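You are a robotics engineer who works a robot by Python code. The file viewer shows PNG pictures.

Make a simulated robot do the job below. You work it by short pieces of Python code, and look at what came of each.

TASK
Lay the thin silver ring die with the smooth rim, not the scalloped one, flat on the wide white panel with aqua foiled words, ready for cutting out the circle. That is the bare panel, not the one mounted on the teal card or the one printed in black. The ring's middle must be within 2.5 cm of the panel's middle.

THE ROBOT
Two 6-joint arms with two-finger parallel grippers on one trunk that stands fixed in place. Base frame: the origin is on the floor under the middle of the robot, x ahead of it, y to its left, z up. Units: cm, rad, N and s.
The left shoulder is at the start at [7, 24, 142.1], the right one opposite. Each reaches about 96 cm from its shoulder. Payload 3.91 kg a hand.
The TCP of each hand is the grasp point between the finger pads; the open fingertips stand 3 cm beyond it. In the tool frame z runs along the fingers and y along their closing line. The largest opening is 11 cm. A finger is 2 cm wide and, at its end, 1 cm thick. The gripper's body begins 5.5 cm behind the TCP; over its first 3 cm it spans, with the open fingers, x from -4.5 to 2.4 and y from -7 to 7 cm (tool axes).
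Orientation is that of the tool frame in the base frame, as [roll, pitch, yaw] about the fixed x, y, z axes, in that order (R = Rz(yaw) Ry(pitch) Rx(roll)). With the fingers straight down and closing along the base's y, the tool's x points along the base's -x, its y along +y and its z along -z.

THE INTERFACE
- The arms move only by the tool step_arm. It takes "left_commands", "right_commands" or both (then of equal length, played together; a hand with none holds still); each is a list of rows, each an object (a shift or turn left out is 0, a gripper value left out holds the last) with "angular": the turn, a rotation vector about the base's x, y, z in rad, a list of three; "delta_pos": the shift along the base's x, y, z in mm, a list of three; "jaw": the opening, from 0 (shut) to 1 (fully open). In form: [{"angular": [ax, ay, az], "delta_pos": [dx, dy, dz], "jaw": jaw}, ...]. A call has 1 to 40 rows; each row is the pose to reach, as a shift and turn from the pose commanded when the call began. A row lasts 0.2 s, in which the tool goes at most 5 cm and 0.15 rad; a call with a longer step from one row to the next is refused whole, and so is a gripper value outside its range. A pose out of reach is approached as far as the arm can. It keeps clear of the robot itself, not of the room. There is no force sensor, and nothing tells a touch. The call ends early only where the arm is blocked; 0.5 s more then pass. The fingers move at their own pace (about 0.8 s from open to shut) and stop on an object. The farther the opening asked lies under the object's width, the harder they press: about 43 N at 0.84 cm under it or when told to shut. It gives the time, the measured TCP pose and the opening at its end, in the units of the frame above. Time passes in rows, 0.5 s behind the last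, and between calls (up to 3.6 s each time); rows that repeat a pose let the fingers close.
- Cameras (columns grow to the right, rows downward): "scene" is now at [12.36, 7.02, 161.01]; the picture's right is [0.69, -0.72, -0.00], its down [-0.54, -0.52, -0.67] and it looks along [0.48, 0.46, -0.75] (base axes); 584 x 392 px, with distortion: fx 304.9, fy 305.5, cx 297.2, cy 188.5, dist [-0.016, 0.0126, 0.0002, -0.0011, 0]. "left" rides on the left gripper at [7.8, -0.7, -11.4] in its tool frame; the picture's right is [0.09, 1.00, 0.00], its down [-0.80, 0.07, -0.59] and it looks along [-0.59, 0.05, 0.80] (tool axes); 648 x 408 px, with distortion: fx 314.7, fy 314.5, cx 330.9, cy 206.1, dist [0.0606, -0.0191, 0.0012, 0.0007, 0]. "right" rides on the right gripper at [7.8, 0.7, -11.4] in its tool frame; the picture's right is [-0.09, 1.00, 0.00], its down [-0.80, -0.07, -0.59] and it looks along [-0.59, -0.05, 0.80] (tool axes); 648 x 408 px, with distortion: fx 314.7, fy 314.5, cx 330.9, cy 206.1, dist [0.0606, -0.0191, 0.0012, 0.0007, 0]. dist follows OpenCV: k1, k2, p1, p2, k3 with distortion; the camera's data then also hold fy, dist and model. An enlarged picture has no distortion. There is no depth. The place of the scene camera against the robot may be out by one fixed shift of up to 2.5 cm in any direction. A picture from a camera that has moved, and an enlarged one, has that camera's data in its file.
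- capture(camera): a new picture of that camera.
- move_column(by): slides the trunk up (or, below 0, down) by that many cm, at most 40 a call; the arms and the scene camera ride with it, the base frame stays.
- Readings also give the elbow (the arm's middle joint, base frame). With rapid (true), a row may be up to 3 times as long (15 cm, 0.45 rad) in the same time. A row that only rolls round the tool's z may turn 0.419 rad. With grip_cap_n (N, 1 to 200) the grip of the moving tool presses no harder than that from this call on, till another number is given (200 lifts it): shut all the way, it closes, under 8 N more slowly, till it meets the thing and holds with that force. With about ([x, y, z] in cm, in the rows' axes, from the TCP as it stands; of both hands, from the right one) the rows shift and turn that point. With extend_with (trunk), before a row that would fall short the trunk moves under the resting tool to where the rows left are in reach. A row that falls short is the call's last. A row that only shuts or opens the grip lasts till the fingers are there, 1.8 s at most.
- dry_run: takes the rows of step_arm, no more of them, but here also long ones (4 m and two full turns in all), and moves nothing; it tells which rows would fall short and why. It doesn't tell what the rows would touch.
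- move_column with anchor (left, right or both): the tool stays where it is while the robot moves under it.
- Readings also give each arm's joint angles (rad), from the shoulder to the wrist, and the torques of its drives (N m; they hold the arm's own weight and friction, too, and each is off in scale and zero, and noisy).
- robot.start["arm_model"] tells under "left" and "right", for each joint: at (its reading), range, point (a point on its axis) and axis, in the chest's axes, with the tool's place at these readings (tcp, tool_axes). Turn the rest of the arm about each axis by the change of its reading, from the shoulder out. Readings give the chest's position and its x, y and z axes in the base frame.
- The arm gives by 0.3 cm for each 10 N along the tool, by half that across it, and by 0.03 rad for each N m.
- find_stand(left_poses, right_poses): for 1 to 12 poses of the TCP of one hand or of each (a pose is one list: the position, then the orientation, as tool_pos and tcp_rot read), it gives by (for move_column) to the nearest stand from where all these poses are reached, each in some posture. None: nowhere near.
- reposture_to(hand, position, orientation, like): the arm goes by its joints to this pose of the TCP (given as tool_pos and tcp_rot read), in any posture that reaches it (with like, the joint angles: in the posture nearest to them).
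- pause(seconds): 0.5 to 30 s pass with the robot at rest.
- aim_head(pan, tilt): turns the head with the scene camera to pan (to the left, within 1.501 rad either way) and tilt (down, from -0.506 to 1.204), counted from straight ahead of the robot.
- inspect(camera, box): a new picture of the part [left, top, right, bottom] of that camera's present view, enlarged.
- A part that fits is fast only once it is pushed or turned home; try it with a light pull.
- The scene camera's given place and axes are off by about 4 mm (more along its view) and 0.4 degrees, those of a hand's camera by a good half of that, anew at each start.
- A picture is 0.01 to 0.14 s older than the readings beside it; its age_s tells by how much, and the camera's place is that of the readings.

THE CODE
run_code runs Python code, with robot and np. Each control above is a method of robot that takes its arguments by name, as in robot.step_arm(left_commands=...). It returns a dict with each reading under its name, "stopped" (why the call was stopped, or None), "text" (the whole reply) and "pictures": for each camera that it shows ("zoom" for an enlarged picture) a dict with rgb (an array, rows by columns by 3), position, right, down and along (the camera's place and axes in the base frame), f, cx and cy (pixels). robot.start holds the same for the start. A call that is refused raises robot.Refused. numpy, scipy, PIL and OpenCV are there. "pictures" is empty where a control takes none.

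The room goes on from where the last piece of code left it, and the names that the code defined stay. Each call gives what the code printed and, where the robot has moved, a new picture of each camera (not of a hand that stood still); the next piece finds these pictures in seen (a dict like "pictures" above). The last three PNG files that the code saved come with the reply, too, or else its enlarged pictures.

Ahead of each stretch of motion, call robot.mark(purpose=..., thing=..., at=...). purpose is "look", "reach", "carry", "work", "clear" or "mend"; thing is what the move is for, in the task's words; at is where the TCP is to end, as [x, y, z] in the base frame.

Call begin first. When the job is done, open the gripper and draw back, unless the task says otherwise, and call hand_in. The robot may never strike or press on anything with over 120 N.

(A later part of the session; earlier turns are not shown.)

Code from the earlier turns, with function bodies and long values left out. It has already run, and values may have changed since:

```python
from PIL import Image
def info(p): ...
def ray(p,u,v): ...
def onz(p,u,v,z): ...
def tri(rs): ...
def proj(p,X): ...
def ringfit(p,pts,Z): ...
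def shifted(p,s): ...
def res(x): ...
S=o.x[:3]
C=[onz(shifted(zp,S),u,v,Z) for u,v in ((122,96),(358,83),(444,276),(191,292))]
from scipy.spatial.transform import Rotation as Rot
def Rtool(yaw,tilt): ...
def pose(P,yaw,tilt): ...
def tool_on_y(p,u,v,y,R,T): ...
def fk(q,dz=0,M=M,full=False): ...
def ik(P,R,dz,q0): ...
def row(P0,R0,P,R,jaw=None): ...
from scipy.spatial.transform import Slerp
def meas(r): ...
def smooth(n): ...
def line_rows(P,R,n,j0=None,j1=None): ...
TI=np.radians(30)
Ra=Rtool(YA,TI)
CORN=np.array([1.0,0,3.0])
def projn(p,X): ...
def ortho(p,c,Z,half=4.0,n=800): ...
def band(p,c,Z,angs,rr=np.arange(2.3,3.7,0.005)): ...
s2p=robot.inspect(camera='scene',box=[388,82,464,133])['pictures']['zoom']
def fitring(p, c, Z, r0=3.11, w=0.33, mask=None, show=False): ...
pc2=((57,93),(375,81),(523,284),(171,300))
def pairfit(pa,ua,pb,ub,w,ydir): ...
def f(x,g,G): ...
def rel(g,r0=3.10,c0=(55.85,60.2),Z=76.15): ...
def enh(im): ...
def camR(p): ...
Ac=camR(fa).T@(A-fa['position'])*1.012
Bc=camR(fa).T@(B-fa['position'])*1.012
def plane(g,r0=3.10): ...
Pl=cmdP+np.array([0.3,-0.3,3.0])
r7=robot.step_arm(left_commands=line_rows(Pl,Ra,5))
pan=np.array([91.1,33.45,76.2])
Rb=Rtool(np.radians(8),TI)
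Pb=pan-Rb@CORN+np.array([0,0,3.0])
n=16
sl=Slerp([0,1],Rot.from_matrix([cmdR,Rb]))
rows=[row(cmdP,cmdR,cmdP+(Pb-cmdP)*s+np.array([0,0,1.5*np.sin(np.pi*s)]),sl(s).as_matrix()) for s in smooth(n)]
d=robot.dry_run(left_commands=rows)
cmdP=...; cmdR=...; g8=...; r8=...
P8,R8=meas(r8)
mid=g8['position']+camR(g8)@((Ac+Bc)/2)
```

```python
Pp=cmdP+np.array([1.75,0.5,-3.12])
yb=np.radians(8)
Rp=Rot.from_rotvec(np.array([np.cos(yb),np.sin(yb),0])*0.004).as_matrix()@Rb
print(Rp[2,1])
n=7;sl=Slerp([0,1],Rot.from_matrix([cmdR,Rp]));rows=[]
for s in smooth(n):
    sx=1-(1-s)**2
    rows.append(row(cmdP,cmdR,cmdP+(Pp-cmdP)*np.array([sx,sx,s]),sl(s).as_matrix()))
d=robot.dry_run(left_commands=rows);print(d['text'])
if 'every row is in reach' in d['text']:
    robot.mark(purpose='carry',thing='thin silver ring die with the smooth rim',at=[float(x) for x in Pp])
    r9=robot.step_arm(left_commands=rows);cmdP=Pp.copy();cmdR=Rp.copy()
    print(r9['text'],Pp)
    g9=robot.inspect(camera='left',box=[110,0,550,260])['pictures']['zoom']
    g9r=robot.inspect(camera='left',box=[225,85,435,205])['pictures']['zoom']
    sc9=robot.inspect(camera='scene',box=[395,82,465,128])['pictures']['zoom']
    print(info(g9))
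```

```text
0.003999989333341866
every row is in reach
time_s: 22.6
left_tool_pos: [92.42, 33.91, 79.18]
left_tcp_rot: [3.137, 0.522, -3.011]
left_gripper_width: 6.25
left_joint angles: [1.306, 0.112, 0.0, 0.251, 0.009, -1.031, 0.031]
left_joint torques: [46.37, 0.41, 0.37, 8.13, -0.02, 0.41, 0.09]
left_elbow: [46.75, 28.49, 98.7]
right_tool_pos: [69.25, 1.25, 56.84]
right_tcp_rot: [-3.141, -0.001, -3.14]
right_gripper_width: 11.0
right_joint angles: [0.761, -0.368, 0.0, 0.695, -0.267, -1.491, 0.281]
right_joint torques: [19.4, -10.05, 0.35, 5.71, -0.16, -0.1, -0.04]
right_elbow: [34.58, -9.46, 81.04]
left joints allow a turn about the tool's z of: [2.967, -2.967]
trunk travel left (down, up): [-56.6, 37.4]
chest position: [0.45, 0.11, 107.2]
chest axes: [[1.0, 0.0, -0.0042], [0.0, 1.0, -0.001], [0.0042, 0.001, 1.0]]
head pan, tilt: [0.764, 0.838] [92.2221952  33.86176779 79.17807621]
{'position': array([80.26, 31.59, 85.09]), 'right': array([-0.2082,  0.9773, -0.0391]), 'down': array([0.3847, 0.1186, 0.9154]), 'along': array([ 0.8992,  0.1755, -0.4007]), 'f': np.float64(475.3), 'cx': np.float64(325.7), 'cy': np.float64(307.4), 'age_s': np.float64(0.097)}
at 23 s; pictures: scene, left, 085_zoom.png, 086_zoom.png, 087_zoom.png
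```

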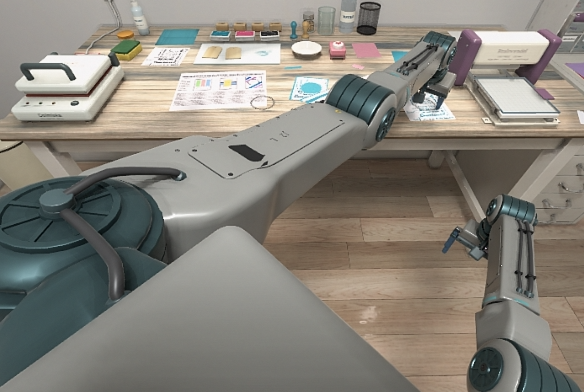

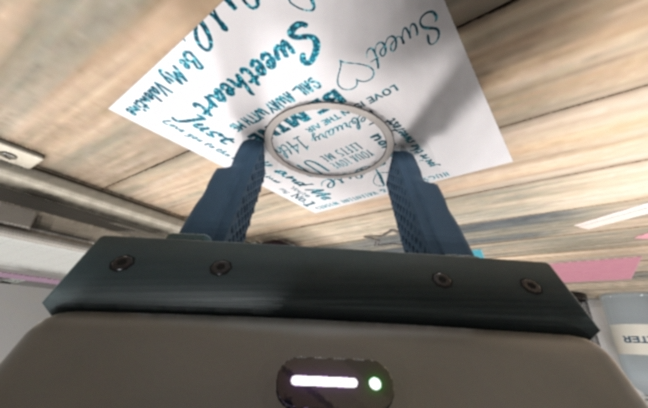

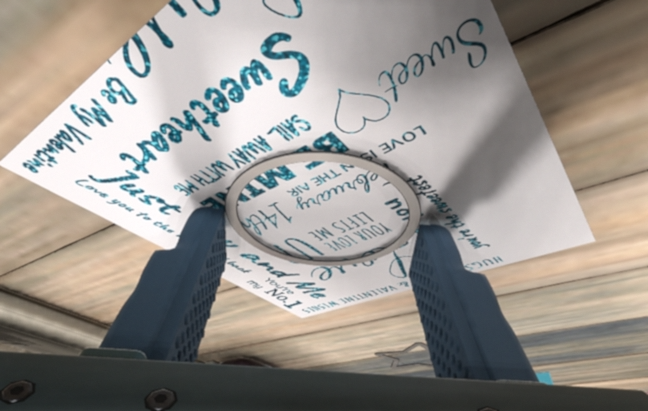

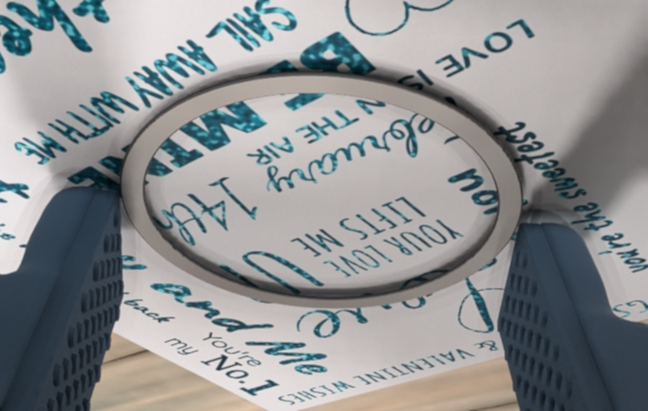

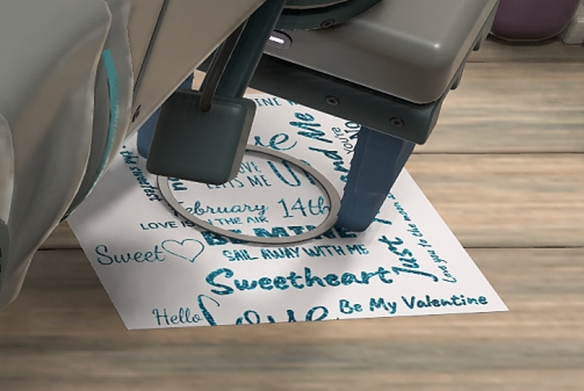

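```python
k8=((14,143),(305,324.5),(609.5,234));k9=((-1.5,163),(302,318.5),(595,240.5))
for Zt in (75.9,76.0,76.1,76.2):
    K=[onz(g9,u,v,Zt) for u,v in k9];K8=[onz(g8,u,v,Zt) for u,v in k8]
    print(Zt,'mid',((K[0]+K[2])/2).round(2),'diag',np.linalg.norm(K[0]-K[2]).round(2),'| before',((K8[0]+K8[2])/2).round(2),np.linalg.norm(K8[0]-K8[2]).round(2))
a=g9['position']+camR(g9)@Ac;b=g9['position']+camR(g9)@Bc
print(a,b,(a+b)/2)
ta=robot.inspect(camera='left',box=[225,112,305,162])['pictures']['zoom']
tb=robot.inspect(camera='left',box=[355,125,435,175])['pictures']['zoom']
Image.fromarray(np.hstack([enh(ta['rgb']),enh(tb['rgb'])])).save('a.png')
```

```text
75.9 mid [92.84 33.77 75.9 ] diag 19.41 | before [92.92 33.66 75.9 ] 19.59
76.0 mid [92.7  33.74 76.  ] diag 19.2 | before [92.8  33.64 76.  ] 19.43
76.1 mid [92.57 33.72 76.1 ] diag 18.99 | before [92.68 33.62 76.1 ] 19.27
76.2 mid [92.43 33.69 76.2 ] diag 18.78 | before [92.56 33.6  76.2 ] 19.11
[93.55966267 30.00601207 76.17805915] [92.51544461 37.7278164  76.20740737] [93.03755364 33.86691424 76.19273326]
at 23 s; pictures: a.png
```

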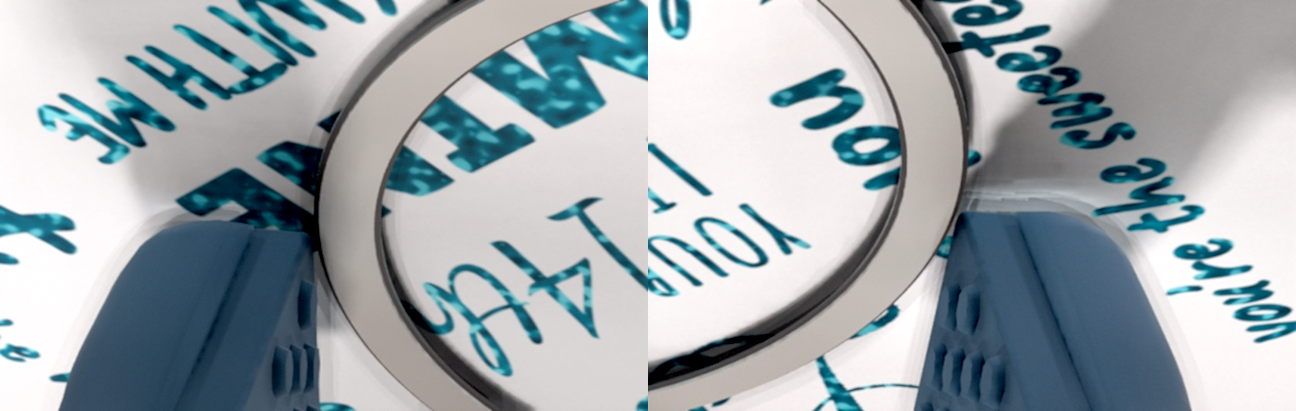

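```python
Pq=cmdP+np.array([-0.1,-0.05,-0.14])
robot.mark(purpose='carry',thing='thin silver ring die with the smooth rim',at=[float(x) for x in Pq])
r10=robot.step_arm(left_commands=line_rows(Pq,cmdR,2));cmdP=Pq.copy()
print(r10['left_tool_pos'],r10['left_joint torques'])
robot.mark(purpose='clear',thing='thin silver ring die with the smooth rim',at=[float(x) for x in Pq])
r11=robot.step_arm(left_commands=[{'jaw':0.74}])
print(r11['text'])
g11=robot.inspect(camera='left',box=[225,85,435,205])['pictures']['zoom']
sc11=robot.inspect(camera='scene',box=[395,82,465,128])['pictures']['zoom']
```

```text
[92.23, 33.78, 79.21] [41.08, 0.65, 0.25, 7.4, -0.05, -0.2, -0.07]
time_s: 24.0
left_tool_pos: [92.2, 33.76, 79.21]
left_tcp_rot: [3.14, 0.529, -3.005]
left_gripper_width: 8.11
left_joint angles: [1.276, 0.112, 0.0, 0.309, 0.016, -1.054, 0.033]
left_joint torques: [41.47, 1.35, 0.42, 7.28, -0.17, -0.09, 0.05]
left_elbow: [46.62, 28.65, 97.32]
right_tool_pos: [69.23, 1.22, 56.87]
right_tcp_rot: [-3.141, -0.001, -3.14]
right_gripper_width: 11.0
right_joint angles: [0.761, -0.368, 0.0, 0.693, -0.265, -1.489, 0.281]
right_joint torques: [19.32, -10.16, 0.04, 5.65, -0.21, -0.13, -0.07]
right_elbow: [34.58, -9.46, 81.04]
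left joints allow a turn about the tool's z of: [2.967, -2.967]
trunk travel left (down, up): [-56.6, 37.4]
chest position: [0.43, 0.03, 107.13]
chest axes: [[1.0, -0.0001, -0.0036], [0.0001, 1.0, -0.0008], [0.0036, 0.0008, 1.0]]
head pan, tilt: [0.764, 0.838]
at 24 s; pictures: scene, left, 093_zoom.png, 094_zoom.png
```

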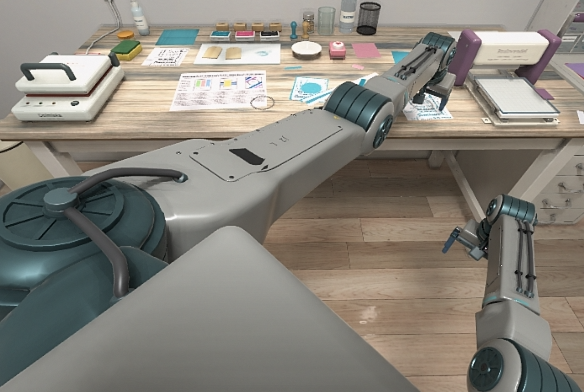

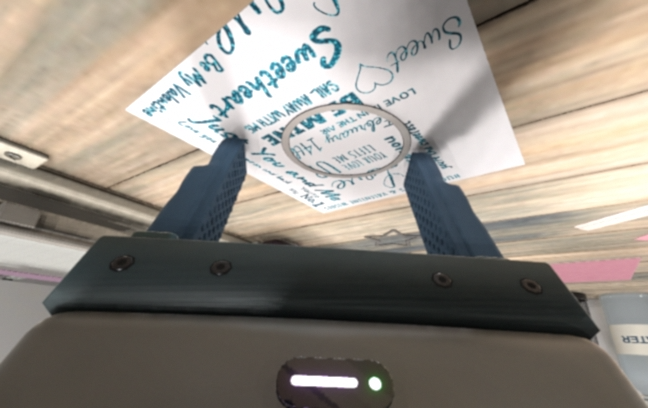

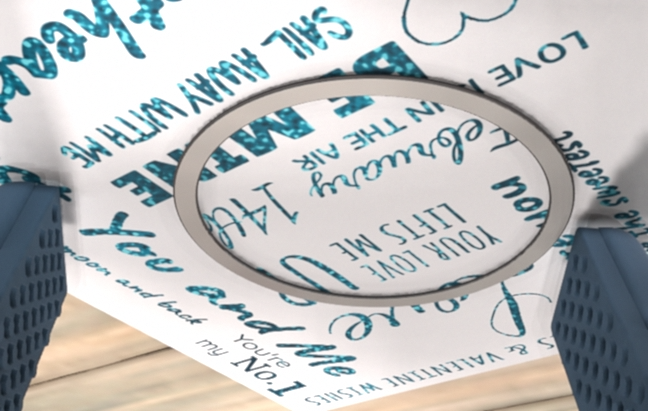

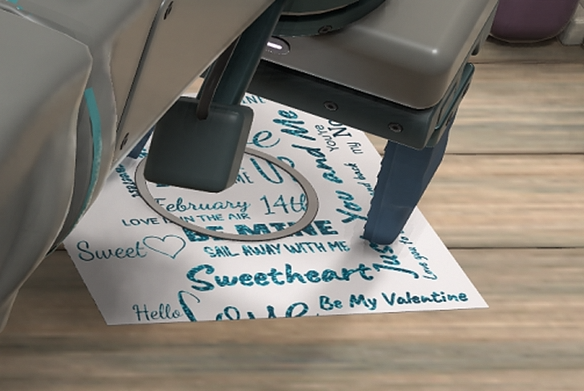

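```python
Pe=cmdP+np.array([-15,3,11.0])
offs=[(0,0,0.3),(0,0,1.1),(-0.3,0.1,2.6),(-1.6,0.35,4.6),(-4,0.8,6.6),(-7,1.4,8.3),(-10,2.0,9.6),(-12.6,2.5,10.4),(-14.3,2.85,10.85),(-15,3,11)]
jw=[0.74,0.74,0.74,0.8,0.86,0.92,0.97,1,1,1]
rows=[row(cmdP,cmdR,cmdP+np.array(o),cmdR,j) for o,j in zip(offs,jw)]
d=robot.dry_run(left_commands=rows);print(d['text'])
if 'every row is in reach' in d['text']:
    robot.mark(purpose='clear',thing='thin silver ring die with the smooth rim',at=[float(x) for x in Pe])
    r12=robot.step_arm(left_commands=rows);cmdP=Pe.copy()
    print(r12['text'])
    g12=robot.inspect(camera='left',box=[190,60,410,200])['pictures']['zoom']
    sc12=robot.inspect(camera='scene',box=[388,82,464,133])['pictures']['zoom']
    sc12b=robot.inspect(camera='scene',box=[160,40,400,140])['pictures']['zoom']
```

```text
every row is in reach
time_s: 26.5
left_tool_pos: [76.98, 36.8, 89.97]
left_tcp_rot: [-3.141, 0.528, -3.005]
left_gripper_width: 10.97
left_joint angles: [0.895, 0.237, 0.0, 1.414, 0.155, -1.782, 0.065]
left_joint torques: [37.49, 4.02, -0.27, 6.86, 0.03, 0.35, -0.04]
left_elbow: [39.5, 33.45, 84.21]
right_tool_pos: [69.25, 1.24, 56.84]
right_tcp_rot: [-3.141, -0.001, -3.14]
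right_gripper_width: 11.0
right_joint angles: [0.763, -0.368, 0.0, 0.691, -0.265, -1.489, 0.281]
right_joint torques: [18.97, -9.74, 0.23, 5.25, -0.19, -0.04, -0.06]
right_elbow: [34.99, -9.17, 80.88]
left joints allow a turn about the tool's z of: [2.967, -2.793]
trunk travel left (down, up): [-56.6, 37.4]
chest position: [0.46, 0.08, 107.13]
chest axes: [[1.0, 0.0, -0.0039], [0.0, 1.0, -0.0012], [0.0039, 0.0012, 1.0]]
head pan, tilt: [0.764, 0.838]
at 26 s; pictures: scene, left, 098_zoom.png, 099_zoom.png, 100_zoom.png
```

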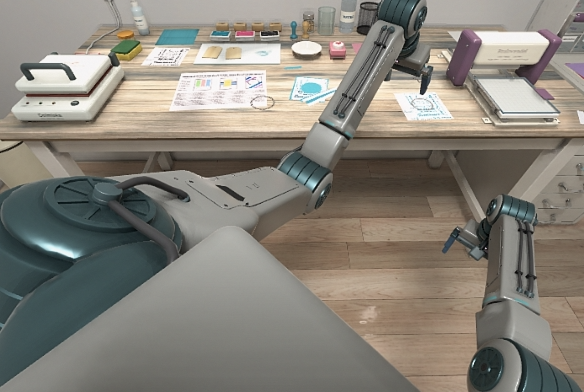

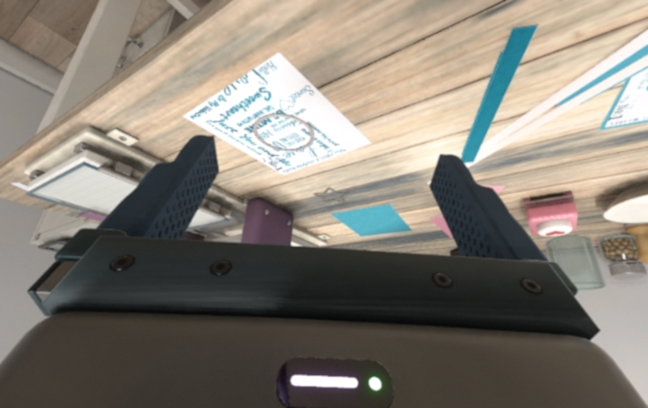

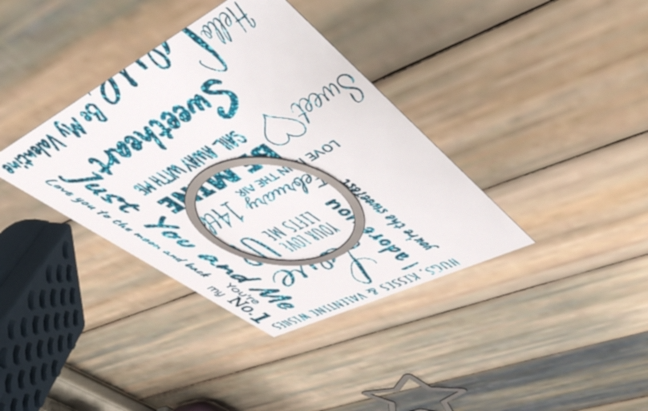

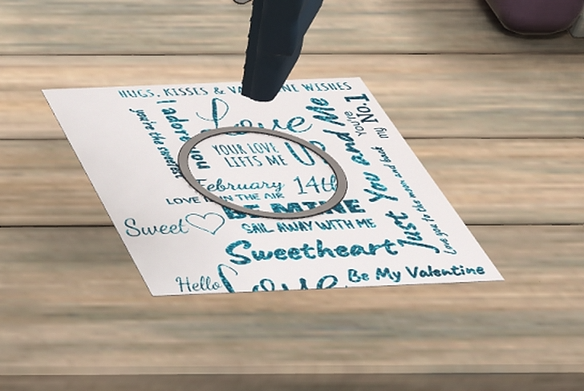

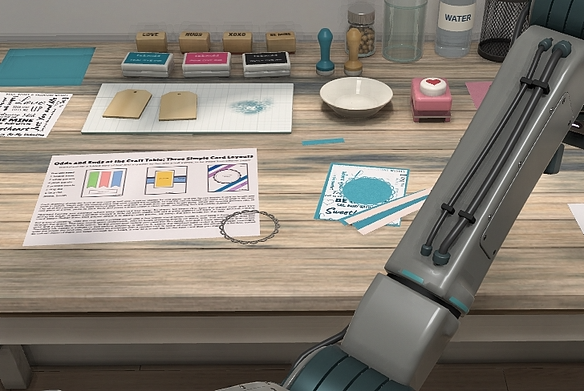

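```python
Zt=76.1
Kn=np.array([onz(shifted(sc12,S),u,v,Zt) for u,v in ((41,89),(357,77),(504,279),(151,295))])
Ko=np.array([onz(shifted(s2p,S),*b,Zt) for b in pc2])
c,r,e=ringfit(shifted(sc12,S),[(178,161),(195,137),(243,127),(300,138),(340,165),(347,186),(330,209),(283,218),(225,206),(188,183)],Zt+0.08)
print('scene: ring',c,r,'panel',Kn.mean(0),'offset',np.linalg.norm(c-Kn.mean(0)[:2]),'panel slid',np.linalg.norm(Kn.mean(0)-Ko.mean(0)))
K=[onz(g12,u,v,Zt) for u,v in ((-3,176),(535,242))]
c,r,e=ringfit(g12,[(185,199),(205,168),(258,156),(320,167),(358,197),(366,220),(345,252),(293,266),(230,252),(194,224)],Zt+0.08)
print('hand: ring',c,r,'offset',np.linalg.norm(c-((K[0]+K[1])/2)[:2]))
```

```text
scene: ring [91.11675916 33.97679033] 3.0675285423123095 panel [90.69124109 33.79771648 76.1       ] offset 0.46166337804554647 panel slid 0.568644000926297
hand: ring [92.61610675 34.5785276 ] 3.167836479263341 offset 0.1896806983481904
at 26 s; pictures: none, as the robot has not moved
```

Request:
hand_in()

```text
Handed in.
```

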